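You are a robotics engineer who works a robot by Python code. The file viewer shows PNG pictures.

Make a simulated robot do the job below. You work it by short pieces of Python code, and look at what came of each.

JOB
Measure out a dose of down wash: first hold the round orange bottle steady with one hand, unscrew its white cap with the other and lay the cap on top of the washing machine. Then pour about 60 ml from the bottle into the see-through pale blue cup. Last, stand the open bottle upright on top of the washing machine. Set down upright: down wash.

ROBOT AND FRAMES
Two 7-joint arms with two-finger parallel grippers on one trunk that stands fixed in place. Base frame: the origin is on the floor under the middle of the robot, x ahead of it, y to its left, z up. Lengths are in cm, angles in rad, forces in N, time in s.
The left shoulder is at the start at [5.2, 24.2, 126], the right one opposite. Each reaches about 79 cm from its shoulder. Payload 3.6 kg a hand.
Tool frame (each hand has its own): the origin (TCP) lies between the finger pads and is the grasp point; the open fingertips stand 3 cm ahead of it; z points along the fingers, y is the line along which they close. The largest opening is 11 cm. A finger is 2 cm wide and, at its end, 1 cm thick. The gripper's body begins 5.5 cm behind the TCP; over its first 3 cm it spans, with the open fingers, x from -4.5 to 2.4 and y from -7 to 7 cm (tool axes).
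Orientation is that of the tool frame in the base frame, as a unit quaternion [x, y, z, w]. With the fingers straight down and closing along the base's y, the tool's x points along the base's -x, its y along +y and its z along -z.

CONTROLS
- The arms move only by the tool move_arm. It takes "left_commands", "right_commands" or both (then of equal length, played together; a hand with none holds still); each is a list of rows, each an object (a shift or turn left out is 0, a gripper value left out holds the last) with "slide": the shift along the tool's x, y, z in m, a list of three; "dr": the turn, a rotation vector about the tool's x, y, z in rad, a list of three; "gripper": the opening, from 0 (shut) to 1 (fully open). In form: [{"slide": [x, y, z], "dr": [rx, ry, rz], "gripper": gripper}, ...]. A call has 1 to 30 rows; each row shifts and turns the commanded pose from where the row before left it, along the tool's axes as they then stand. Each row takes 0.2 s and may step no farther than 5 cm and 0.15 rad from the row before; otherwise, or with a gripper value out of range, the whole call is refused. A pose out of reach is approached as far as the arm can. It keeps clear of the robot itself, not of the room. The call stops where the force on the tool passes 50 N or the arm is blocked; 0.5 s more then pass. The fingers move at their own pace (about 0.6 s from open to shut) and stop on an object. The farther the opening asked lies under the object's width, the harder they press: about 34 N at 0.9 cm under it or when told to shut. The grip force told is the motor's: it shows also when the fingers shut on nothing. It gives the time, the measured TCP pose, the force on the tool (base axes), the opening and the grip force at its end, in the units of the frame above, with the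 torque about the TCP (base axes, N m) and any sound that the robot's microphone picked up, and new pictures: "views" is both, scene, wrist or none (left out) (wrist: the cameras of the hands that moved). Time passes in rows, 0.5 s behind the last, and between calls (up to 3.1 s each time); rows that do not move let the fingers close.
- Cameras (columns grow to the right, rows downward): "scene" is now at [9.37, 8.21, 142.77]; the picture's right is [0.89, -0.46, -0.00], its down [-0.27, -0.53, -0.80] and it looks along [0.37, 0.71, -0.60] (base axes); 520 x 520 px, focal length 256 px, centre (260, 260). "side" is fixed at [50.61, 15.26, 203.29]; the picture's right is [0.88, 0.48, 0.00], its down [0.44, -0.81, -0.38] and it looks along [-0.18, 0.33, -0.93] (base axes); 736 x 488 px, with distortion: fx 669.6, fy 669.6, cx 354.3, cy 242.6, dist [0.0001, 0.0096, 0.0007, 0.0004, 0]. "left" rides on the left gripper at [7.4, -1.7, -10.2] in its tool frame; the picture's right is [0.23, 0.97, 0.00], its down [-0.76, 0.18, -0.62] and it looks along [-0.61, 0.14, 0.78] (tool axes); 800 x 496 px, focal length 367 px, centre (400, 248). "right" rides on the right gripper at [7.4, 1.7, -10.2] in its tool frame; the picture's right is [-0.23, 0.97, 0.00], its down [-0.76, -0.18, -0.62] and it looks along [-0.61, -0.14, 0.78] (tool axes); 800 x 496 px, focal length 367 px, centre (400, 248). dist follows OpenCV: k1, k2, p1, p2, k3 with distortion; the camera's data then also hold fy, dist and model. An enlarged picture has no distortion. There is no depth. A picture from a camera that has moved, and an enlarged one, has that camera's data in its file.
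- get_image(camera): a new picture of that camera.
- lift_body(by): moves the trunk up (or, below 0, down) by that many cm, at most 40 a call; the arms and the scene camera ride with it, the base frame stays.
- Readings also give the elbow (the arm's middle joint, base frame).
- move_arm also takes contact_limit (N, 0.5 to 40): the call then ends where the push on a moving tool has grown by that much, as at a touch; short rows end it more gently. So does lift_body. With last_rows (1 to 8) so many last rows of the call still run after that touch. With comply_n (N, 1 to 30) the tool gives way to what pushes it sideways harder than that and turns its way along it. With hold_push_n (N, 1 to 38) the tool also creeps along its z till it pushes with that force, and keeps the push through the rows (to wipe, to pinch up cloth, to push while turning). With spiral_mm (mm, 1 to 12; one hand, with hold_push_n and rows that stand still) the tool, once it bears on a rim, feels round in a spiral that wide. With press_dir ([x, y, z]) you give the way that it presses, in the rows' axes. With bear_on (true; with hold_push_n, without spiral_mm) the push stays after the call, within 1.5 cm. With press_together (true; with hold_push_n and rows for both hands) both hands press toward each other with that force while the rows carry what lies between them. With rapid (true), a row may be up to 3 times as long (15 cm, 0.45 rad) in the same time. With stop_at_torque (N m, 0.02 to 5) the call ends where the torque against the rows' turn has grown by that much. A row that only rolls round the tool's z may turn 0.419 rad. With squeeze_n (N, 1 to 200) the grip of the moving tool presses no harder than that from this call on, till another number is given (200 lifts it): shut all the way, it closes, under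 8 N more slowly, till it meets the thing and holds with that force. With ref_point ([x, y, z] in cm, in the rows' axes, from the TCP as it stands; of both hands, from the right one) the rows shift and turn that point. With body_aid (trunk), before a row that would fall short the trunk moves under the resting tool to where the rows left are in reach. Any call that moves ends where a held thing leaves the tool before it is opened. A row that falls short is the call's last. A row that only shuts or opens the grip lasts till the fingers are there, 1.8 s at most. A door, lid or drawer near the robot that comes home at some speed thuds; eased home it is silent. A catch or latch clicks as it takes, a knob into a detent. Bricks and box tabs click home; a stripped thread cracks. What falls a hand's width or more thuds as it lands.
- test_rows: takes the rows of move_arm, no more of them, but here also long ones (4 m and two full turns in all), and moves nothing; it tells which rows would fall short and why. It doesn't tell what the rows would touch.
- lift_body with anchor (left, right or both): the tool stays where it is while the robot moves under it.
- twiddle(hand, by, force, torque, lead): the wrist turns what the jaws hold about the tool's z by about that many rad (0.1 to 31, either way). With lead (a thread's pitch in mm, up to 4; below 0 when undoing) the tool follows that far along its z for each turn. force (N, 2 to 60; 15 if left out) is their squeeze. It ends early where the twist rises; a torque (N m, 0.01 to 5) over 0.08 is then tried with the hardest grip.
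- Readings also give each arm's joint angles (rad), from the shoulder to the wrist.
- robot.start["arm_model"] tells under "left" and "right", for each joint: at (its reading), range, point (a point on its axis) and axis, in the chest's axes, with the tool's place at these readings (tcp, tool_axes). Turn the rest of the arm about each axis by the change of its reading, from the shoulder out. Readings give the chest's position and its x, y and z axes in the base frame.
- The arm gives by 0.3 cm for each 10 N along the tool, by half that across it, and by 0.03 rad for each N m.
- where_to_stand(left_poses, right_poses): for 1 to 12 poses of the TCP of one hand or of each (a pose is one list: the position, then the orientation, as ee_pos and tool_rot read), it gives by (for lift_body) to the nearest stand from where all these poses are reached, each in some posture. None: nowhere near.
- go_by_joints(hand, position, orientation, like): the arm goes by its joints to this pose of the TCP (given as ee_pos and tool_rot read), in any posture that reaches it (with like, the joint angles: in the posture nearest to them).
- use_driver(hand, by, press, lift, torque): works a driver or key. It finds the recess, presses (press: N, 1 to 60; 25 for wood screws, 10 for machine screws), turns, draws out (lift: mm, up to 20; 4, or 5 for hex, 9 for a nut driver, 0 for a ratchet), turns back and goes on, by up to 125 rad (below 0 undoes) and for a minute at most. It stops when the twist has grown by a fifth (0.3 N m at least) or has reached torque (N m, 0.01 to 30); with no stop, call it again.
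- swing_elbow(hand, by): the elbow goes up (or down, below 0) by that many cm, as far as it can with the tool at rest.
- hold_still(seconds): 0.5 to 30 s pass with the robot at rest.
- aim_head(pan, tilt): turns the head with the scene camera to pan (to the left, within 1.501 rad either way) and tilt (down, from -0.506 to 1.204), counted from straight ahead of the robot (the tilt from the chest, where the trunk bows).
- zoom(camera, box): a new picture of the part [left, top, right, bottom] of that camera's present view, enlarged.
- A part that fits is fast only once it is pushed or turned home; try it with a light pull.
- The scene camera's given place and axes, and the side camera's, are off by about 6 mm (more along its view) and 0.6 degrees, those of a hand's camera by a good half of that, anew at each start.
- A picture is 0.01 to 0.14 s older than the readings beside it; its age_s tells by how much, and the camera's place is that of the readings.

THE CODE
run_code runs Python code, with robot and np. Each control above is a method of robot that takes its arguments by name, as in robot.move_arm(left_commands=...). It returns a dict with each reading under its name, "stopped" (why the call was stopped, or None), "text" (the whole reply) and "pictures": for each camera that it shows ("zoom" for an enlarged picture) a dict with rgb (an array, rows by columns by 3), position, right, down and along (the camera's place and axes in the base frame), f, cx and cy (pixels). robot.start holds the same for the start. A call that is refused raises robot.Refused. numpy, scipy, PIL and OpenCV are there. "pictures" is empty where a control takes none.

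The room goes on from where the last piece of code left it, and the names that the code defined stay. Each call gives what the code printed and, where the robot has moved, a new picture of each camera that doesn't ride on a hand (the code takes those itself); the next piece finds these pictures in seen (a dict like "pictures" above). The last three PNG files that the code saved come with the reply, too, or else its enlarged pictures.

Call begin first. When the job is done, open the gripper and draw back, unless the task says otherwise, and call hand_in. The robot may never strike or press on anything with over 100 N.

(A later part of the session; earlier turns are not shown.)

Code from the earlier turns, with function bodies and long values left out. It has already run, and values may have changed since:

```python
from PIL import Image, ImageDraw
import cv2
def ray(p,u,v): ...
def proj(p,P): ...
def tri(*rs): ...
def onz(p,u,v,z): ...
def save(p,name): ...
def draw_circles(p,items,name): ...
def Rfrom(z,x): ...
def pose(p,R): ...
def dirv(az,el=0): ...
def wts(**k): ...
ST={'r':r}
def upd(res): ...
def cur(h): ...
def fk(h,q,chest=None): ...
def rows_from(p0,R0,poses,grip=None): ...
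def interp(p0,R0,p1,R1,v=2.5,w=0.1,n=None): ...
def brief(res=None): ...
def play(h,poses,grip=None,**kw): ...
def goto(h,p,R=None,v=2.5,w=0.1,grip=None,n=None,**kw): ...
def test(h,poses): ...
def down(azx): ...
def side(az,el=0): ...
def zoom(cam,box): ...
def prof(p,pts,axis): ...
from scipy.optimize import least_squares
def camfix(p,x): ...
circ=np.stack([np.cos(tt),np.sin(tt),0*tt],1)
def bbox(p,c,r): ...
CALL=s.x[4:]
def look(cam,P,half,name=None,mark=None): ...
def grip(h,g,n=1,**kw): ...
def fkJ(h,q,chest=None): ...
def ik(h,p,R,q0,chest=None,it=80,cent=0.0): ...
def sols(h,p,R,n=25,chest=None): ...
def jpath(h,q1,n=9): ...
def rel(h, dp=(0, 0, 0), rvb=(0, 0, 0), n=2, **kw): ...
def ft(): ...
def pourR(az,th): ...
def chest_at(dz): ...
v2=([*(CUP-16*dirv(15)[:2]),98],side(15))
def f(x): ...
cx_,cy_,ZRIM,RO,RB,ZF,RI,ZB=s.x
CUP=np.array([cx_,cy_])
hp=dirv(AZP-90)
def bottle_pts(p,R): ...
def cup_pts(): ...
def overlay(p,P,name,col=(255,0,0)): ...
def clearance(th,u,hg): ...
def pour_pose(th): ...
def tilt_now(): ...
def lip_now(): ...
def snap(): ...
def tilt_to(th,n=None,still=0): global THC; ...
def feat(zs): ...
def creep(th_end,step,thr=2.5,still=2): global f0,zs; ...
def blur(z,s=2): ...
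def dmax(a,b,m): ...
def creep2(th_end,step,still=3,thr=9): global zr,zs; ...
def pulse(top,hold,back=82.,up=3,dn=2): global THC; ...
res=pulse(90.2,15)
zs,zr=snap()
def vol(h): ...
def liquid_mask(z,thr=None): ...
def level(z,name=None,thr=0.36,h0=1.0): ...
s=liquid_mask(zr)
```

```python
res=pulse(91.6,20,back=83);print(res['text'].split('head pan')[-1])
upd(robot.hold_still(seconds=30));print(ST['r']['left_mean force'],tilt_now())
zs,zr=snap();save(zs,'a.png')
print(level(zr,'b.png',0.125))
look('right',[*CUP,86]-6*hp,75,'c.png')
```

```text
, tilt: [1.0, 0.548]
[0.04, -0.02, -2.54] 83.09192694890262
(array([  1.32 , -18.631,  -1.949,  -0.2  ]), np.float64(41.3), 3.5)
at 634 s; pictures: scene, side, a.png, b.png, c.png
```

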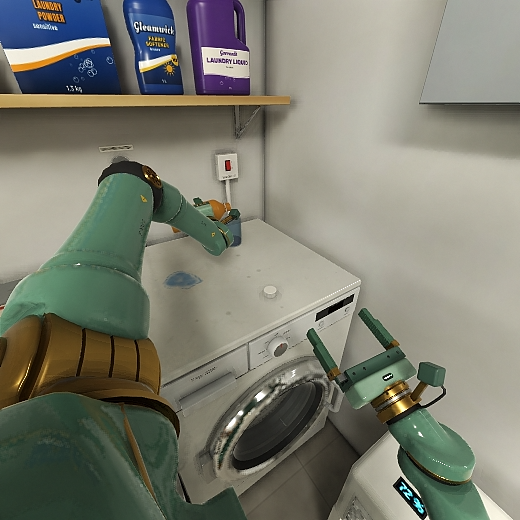

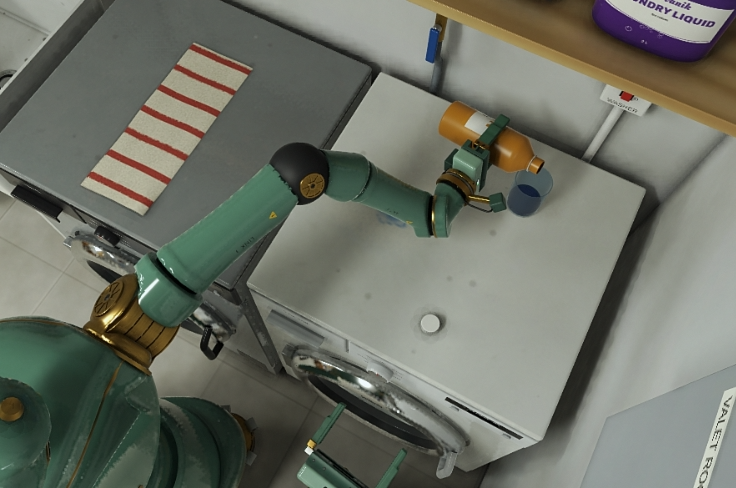

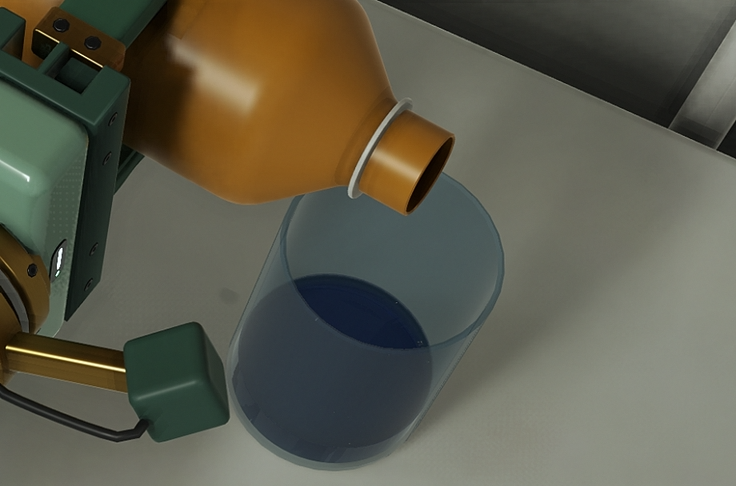

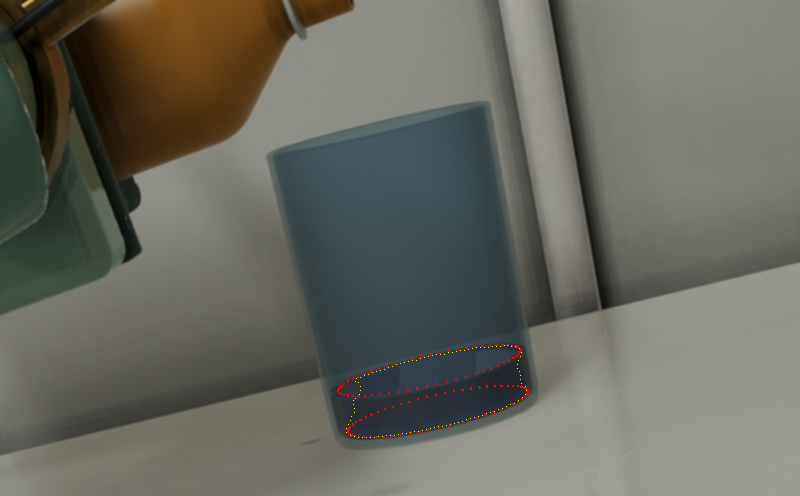

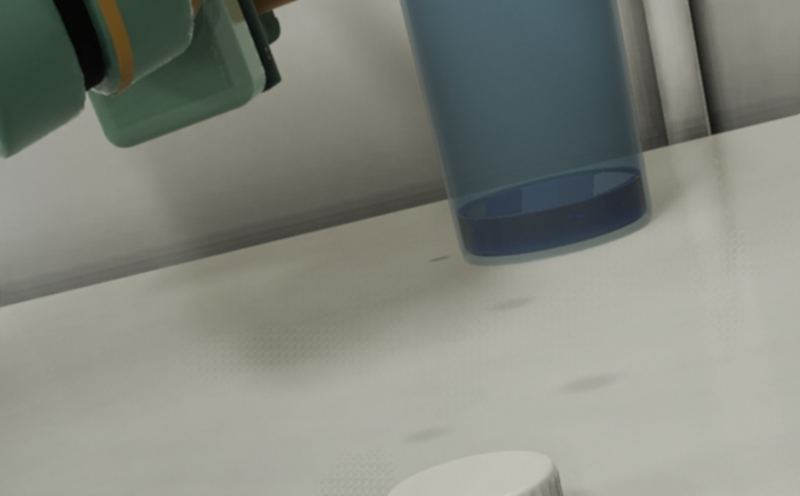

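```python
res=pulse(92.5,19,back=84);print(res['text'].split('head pan')[-1])
upd(robot.hold_still(seconds=30));print(ST['r']['left_mean force'],tilt_now())
upd(robot.hold_still(seconds=30));print(ST['r']['left_mean force'],tilt_now())
zs,zr=snap();save(zs,'a.png')
print(level(zr,'b.png',0.11))
look('right',[*CUP,86]-2*hp,66,'c.png')
```

```text
, tilt: [1.0, 0.548]
[0.0, -0.06, -2.38] 83.82834057228692
[0.0, 0.01, -2.39] 83.82834057228692
(array([  1.945, -18.533,  -1.957,  -0.199]), np.float64(61.1), 2.79)
at 699 s; pictures: scene, side, a.png, b.png, c.png
```

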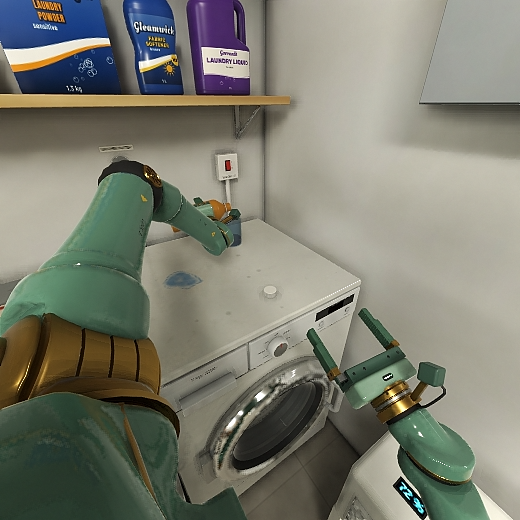

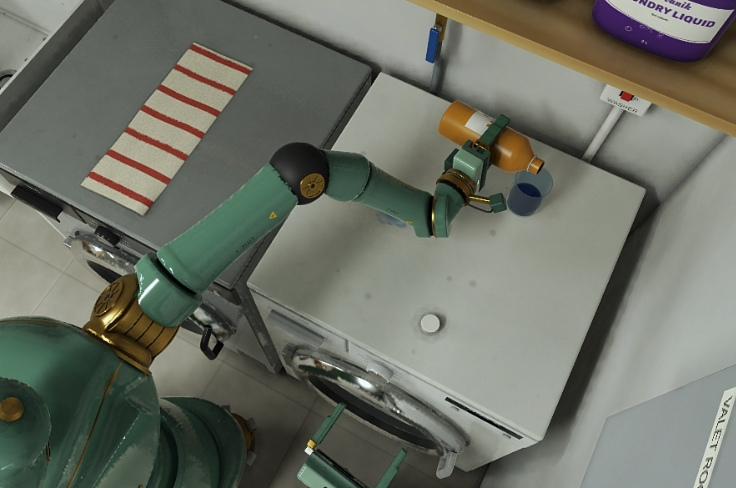

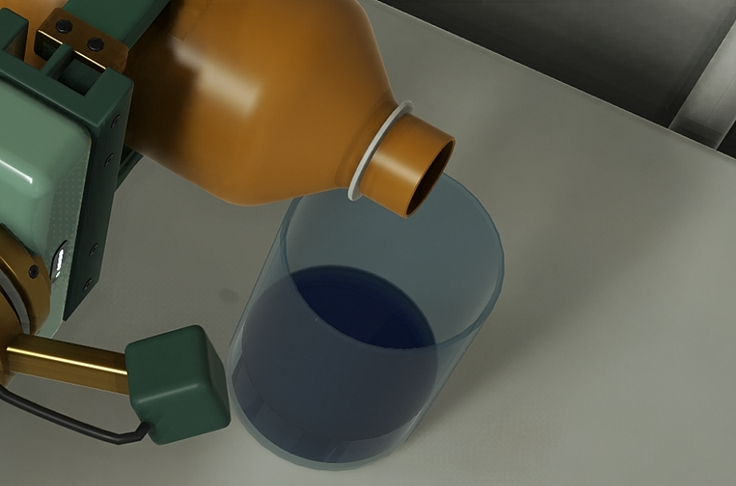

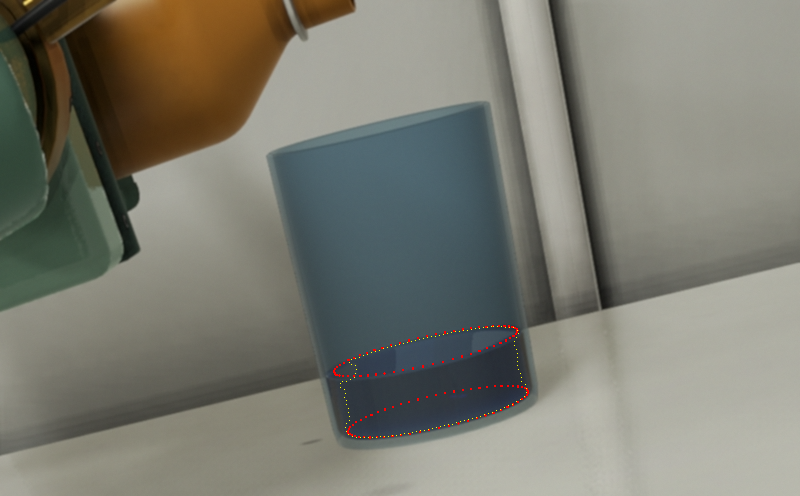

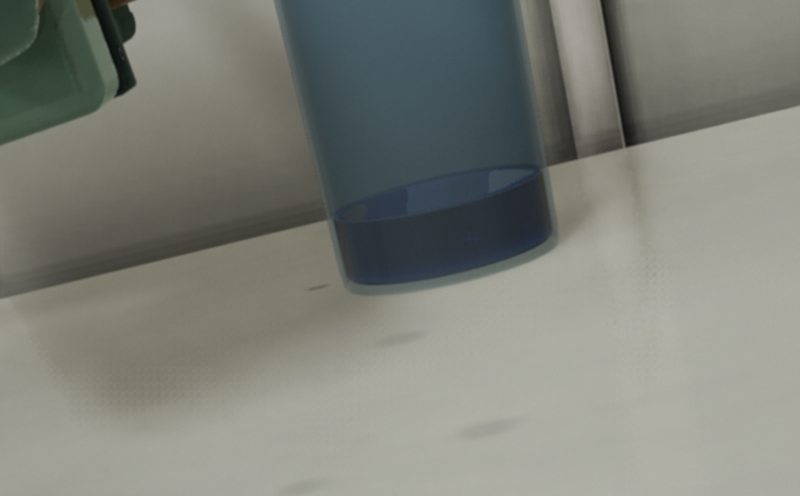

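```python
tilt_to(60,n=16)
tilt_to(0,n=30)
brief();print(tilt_now())
look('right',[46,82,95],150,'a.png')
PB=np.array([34,54.])
goto('left',np.array([36,72,104.]),side(45),v=1.5,w=0.06)
goto('right',np.array([42,0,96.]),side(80),v=2.5)
upd(robot.lift_body(by=15,anchor='both'));brief()
d2=dirv(-5)
seq=[([*PB,103],side(-5)),([*PB,94.9],side(-5)),(np.array([*PB,95])-12*d2,side(-5)),(np.array([*PB,116])-12*d2+[6,6,0],side(-5))]
print(test('left',seq))
```

```text
left [39.59, 84.42, 103.03] z [0.174 0.985 0.005] x [-0.003 -0.005  1.   ] F [-0.3, -1.0, -2.7] T [-0.04, 0.02, 0.02] w 7.04 g 31.9
    q [0.192, 1.803, -0.545, 1.401, 0.485, -1.346, -0.62] elb [12.52, 54.88, 116.14]
right [46.27, 26.24, 93.1] z [0.132 0.955 0.266] x [-0.038 -0.264  0.964] F [0.7, -0.3, 0.2] T [0.04, -0.02, 0.02] w 10.98 g 0.1
    q [0.771, -0.202, -0.949, 1.278, -1.119, 0.511, -1.852] elb [27.14, -15.35, 85.58]
  stopped: None | chest [8.12, 0.11, 110.74] | 
0.33397637521565965
OFF by 0.46 0.004
left [35.84, 72.07, 103.96] z [ 0.708  0.706 -0.009] x [0.004 0.008 1.   ] F [0.2, -0.1, -2.6] T [0.01, 0.0, 0.01] w 7.04 g 32.5
    q [0.333, 1.716, -1.204, 1.702, -0.253, -1.351, -0.07] elb [5.78, 55.26, 127.75]
right [41.97, -0.21, 95.87] z [0.177 0.984 0.002] x [-0.    -0.002  1.   ] F [-0.3, -0.1, 0.2] T [0.0, 0.01, 0.0] w 10.98 g 0.1
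    q [0.494, 0.546, -0.934, 1.644, -0.955, 0.684, -1.92] elb [17.76, -38.56, 100.86]
  stopped: None | chest [3.29, 0.03, 125.85] | 
every row is in reach
at 719 s; pictures: scene, side, a.png
```

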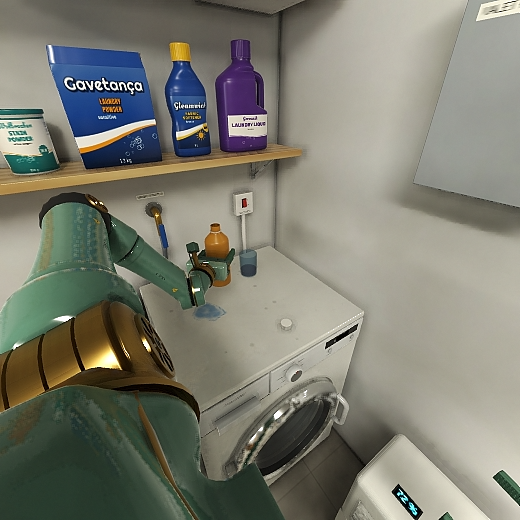

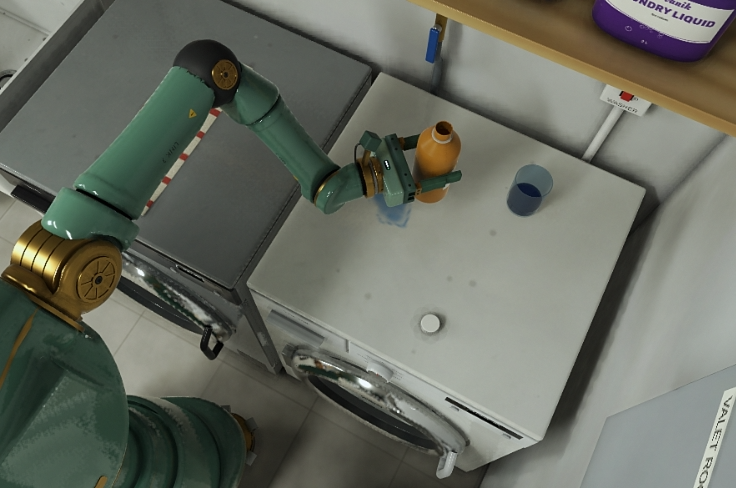

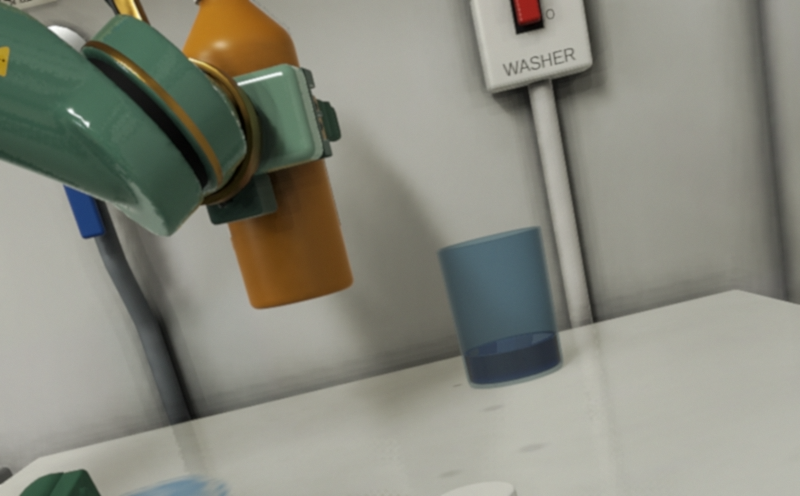

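```python
goto('left',np.array([*PB,103.]),side(-5),v=1.5,w=0.06)
upd(robot.hold_still(seconds=30));print('upright weight',ST['r']['left_mean force'])
goto('left',np.array([*PB,96.3]),side(-5),v=1.2,contact_limit=3);ft()
look('right',[*PB,94],130,'a.png')
rel('left',(0,0,-2.2),n=26,contact_limit=2.5);ft()
upd(robot.hold_still(seconds=3));brief()
look('right',[*PB,94],130,'b.png')
```

```text
upright weight [0.02, 0.03, -2.36]
[34.04, 54.07, 96.47] az -92.6 LF [0.3, -0.9, -2.6] LT [0.0, -0.01, -0.01] RT [0.01, -0.02, -0.03] w 7.03 q7 0.36 None []
[33.98, 54.02, 95.16] az -47.6 LF [0.9, -0.5, -2.2] LT [-0.05, 0.0, 0.0] RT [0.0, -0.01, 0.02] w 7.03 q7 0.361 stopped in row 17 (left hand): the force on the tool changed by as much as was asked; the commanded pose now lies on the row's line, as far along as the tool got []
left [33.99, 54.03, 95.17] z [ 0.996 -0.089 -0.   ] x [-0.    -0.001  1.   ] F [0.0, 0.07, -2.45] T [0.03, 0.0, 0.01] w 7.03 g 32.6
    q [0.148, 1.562, -1.314, 1.653, -1.206, -1.484, 0.361] elb [5.98, 55.21, 122.64]
right [42.06, -0.21, 95.93] z [0.176 0.984 0.001] x [-0.001 -0.001  1.   ] F [-0.05, 0.05, 0.12] T [-0.02, 0.01, 0.01] w 10.98 g 0.1
    q [0.496, 0.548, -0.934, 1.646, -0.956, 0.682, -1.916] elb [17.76, -38.56, 100.86]
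  stopped: None | chest [3.3, 0.02, 125.85] |
at 764 s; pictures: scene, side, a.png, b.png
```

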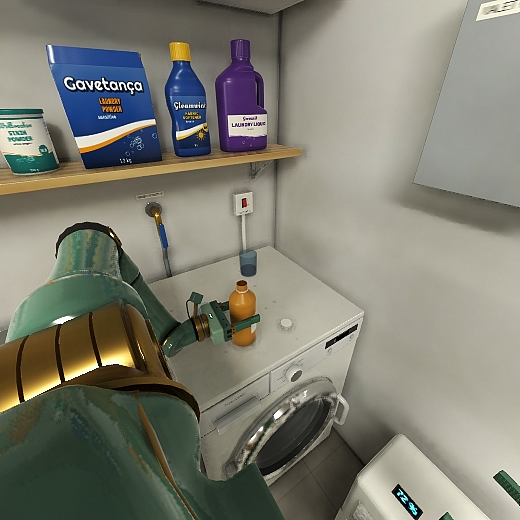

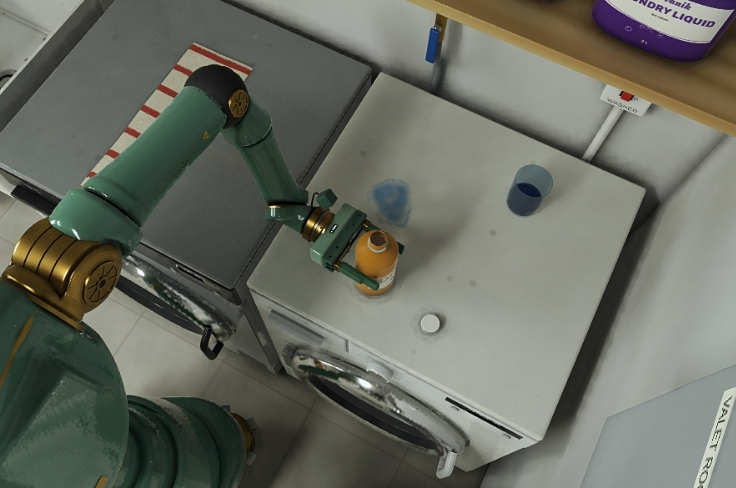

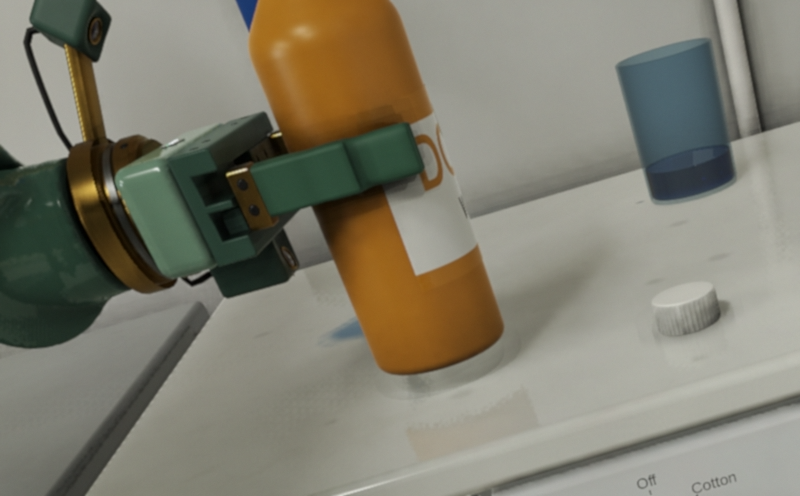

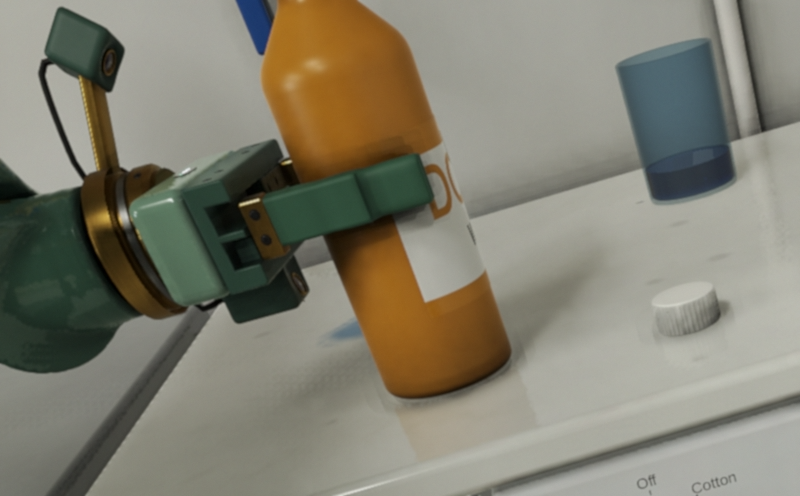

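```python
for i in range(8):
    rel('left',(0,0,-0.05),n=2);upd(robot.hold_still(seconds=1.5));fz=ST['r']['left_mean force'][2];print(ST['r']['left_ee_pos'],fz)
    if fz>-0.6: break
if fz>-0.6:
    grip('left',0.70,3);grip('left',1.0,3);ft()
    look('right',[*PB,94],130,'a.png')
    p,R=cur('left')
    goto('left',p+[0,0,0.5]-12*d2,side(-5),v=1.5,contact_limit=3)
    brief()
    look('right',[*PB,94],130,'b.png')
```

```text
[33.99, 54.03, 95.17] -2.44
[34.01, 54.08, 95.09] 1.26
[34.18, 54.12, 94.97] az 177.6 LF [-0.05, 0.01, 0.04] LT [-0.01, -0.01, 0.01] RT [0.0, 0.02, -0.01] w 11.01 q7 0.368 None []
left [22.04, 55.34, 95.61] z [ 0.996 -0.088  0.001] x [-0.001  0.     1.   ] F [-0.6, -0.6, 1.4] T [0.03, -0.03, -0.03] w 11.01 g 0.0
    q [-0.033, 1.62, -1.52, 1.672, -0.991, -2.011, 0.609] elb [5.64, 55.48, 124.3]
right [42.04, -0.21, 95.94] z [0.175 0.985 0.   ] x [0. 0. 1.] F [0.3, 0.1, 0.2] T [0.03, 0.04, 0.01] w 10.98 g 0.1
    q [0.496, 0.548, -0.934, 1.646, -0.956, 0.682, -1.916] elb [17.76, -38.56, 100.86]
  stopped: None | chest [3.28, 0.01, 125.85] |
at 776 s; pictures: scene, side, a.png, b.png
```

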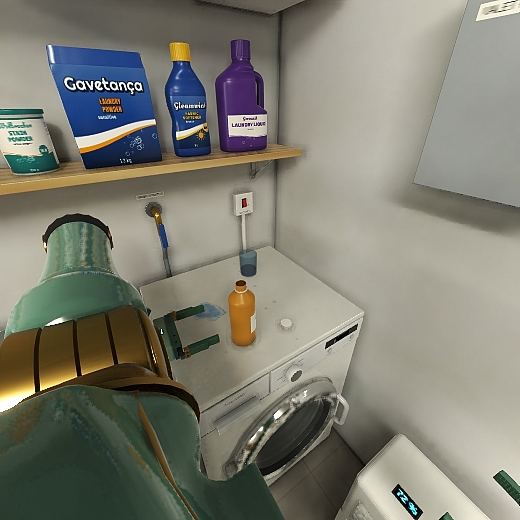

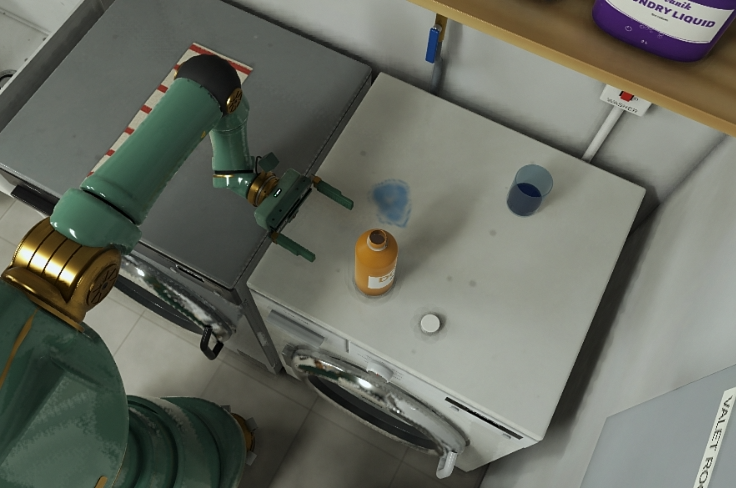

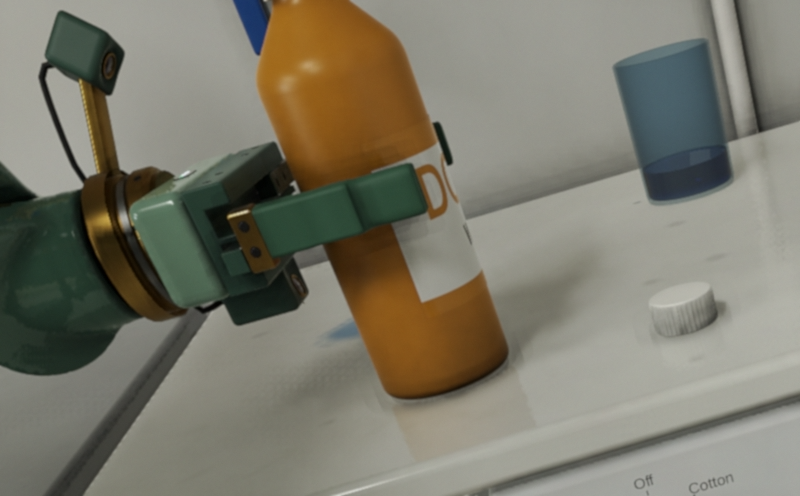

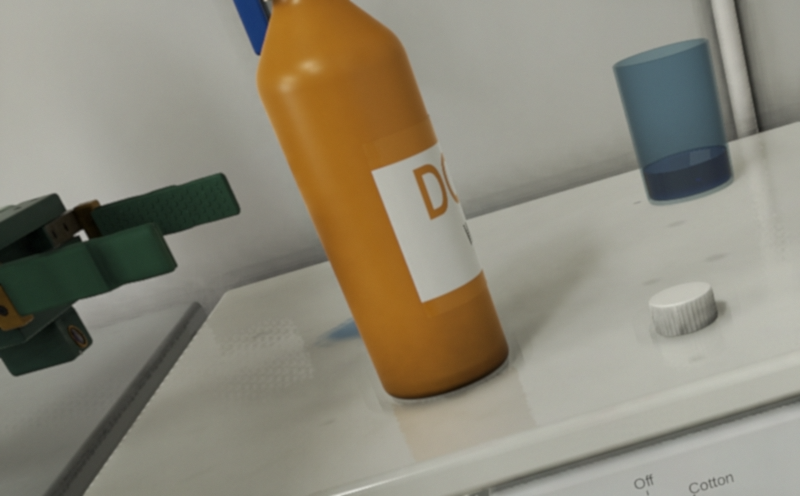

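```python
seq=[([20,60,106],side(-5)),([26,74,104],side(10)),v2,([24,72,106],side(5)),([20,62,116],side(-5))]
t=test('left',seq);print(t)
if t.startswith('every'):
    for p,R in seq[:3]:
        goto('left',np.array(p,float),R,v=2,w=0.08);print(ST['r']['left_joint angles'],ST['r']['left_elbow'])
    upd(robot.hold_still(seconds=1))
    ZV=camfix(look('left',[*CUP,88],110,'a.png'),CALL)
    print(level(ZV,'b.png',0.11,h0=1.9))
    draw_circles(ZV,[([*CUP,ZF],RI),([*CUP,ZF+1.91],RI+0.035),([*CUP,ZRIM],RO)],'c.png')
```

```text
every row is in reach
[0.0, 1.92, -1.642, 1.782, -0.904, -2.168, 0.88] [5.88, 54.51, 133.82]
[0.016, 1.754, -1.443, 1.297, -0.885, -1.724, 0.965] [5.65, 55.42, 128.78]
[0.204, 1.426, -1.152, 0.897, -1.326, -1.196, 0.805] [7.15, 54.84, 118.6]
(array([ 2.356, -8.242,  4.795, -0.355]), np.float64(74.1), 1.79)
at 784 s; pictures: scene, side, a.png, b.png, c.png
```

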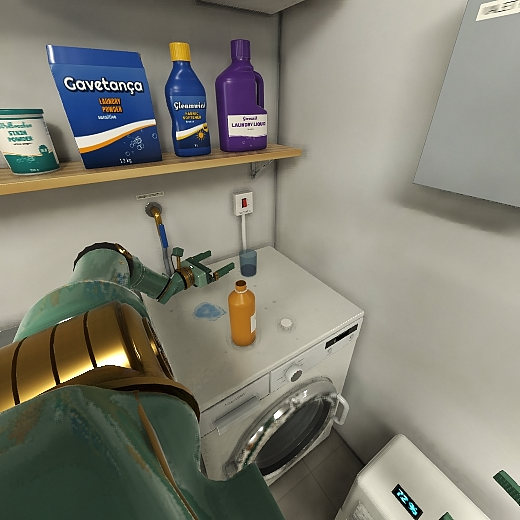

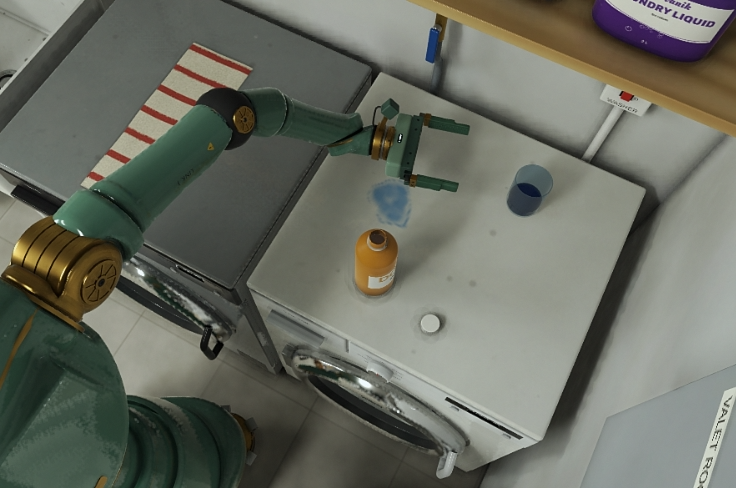

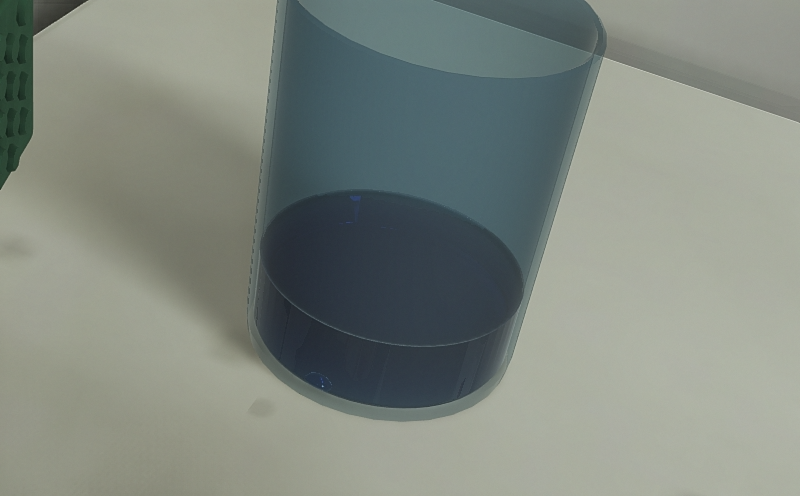

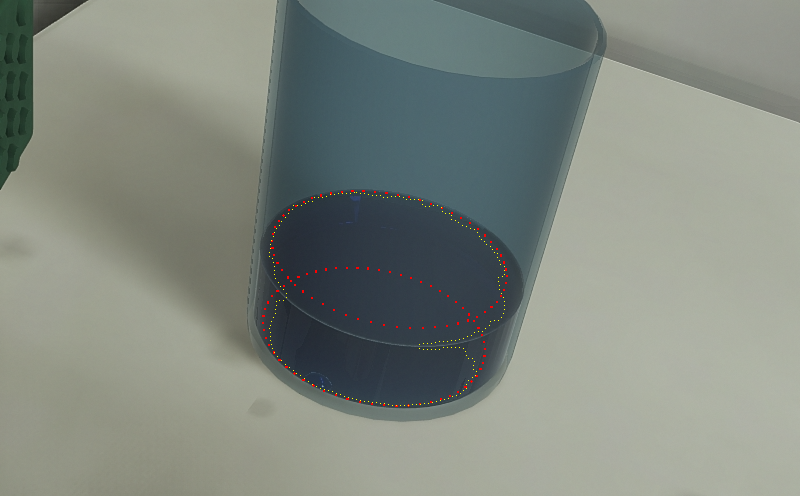

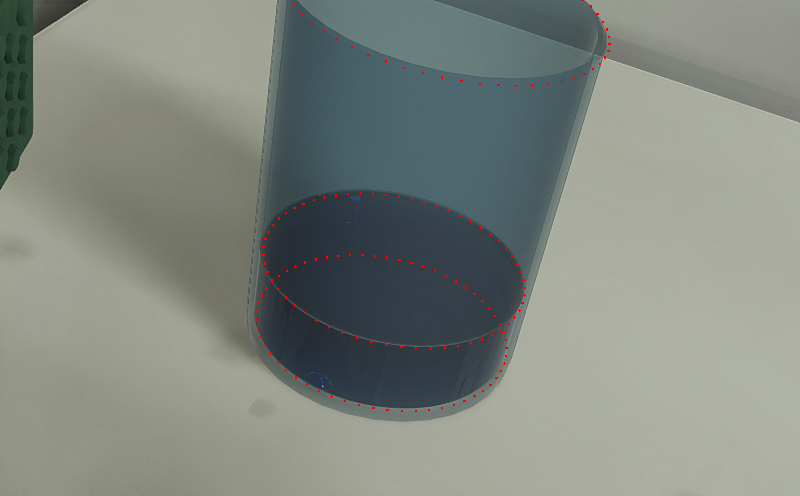

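```python
for p,R in seq[3:]:
    goto('left',np.array(p,float),R,v=2,w=0.08)
upd(robot.hold_still(seconds=3));brief()
look('scene',[42,62,92],65,'a.png')
look('side',[42,65,88],190,'b.png')
```

```text
left [20.29, 61.97, 115.72] z [ 0.996 -0.092 -0.007] x [ 0.007 -0.005  1.   ] F [0.04, 0.06, -0.06] T [0.01, 0.01, 0.01] w 11.01 g 0.1
    q [0.07, 2.197, -1.693, 1.847, -0.937, -2.152, 1.08] elb [5.42, 51.1, 141.92]
right [42.05, -0.22, 95.93] z [0.175 0.985 0.   ] x [0. 0. 1.] F [0.16, 0.11, -0.04] T [0.0, 0.02, 0.01] w 10.98 g 0.0
    q [0.494, 0.548, -0.934, 1.646, -0.956, 0.682, -1.916] elb [17.76, -38.56, 100.86]
  stopped: None | chest [3.28, 0.0, 125.85] |
at 792 s; pictures: scene, side, a.png, b.png
```

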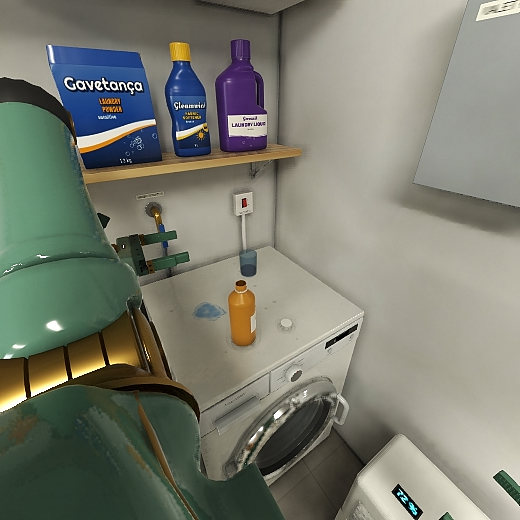

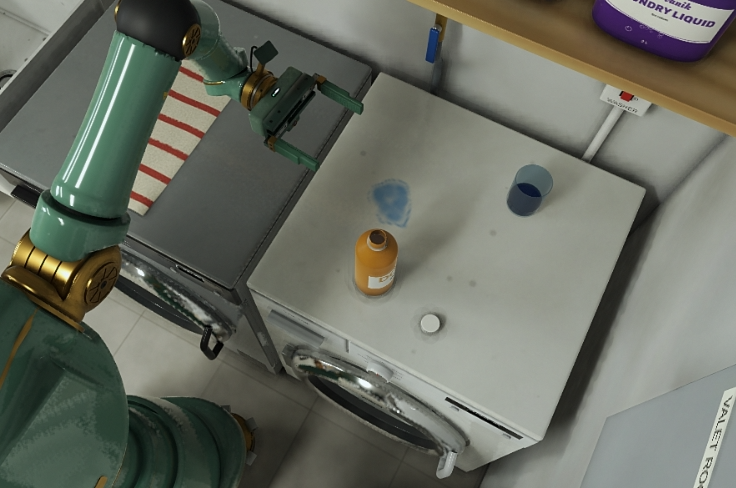

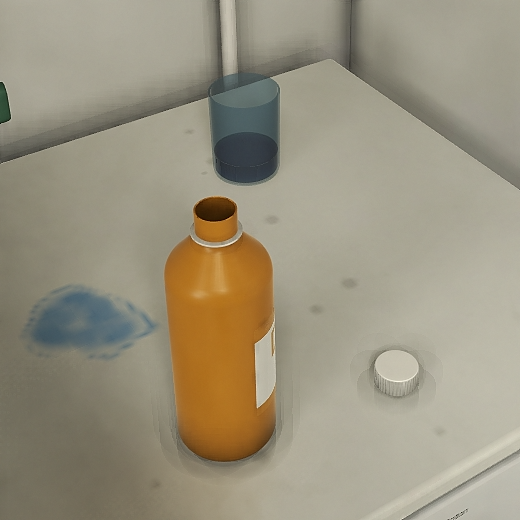

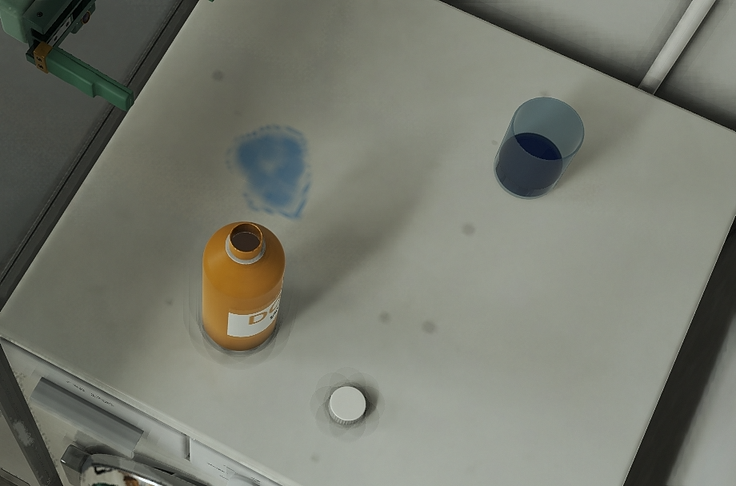

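Request:
hand_in()

```text
Handed in.
```

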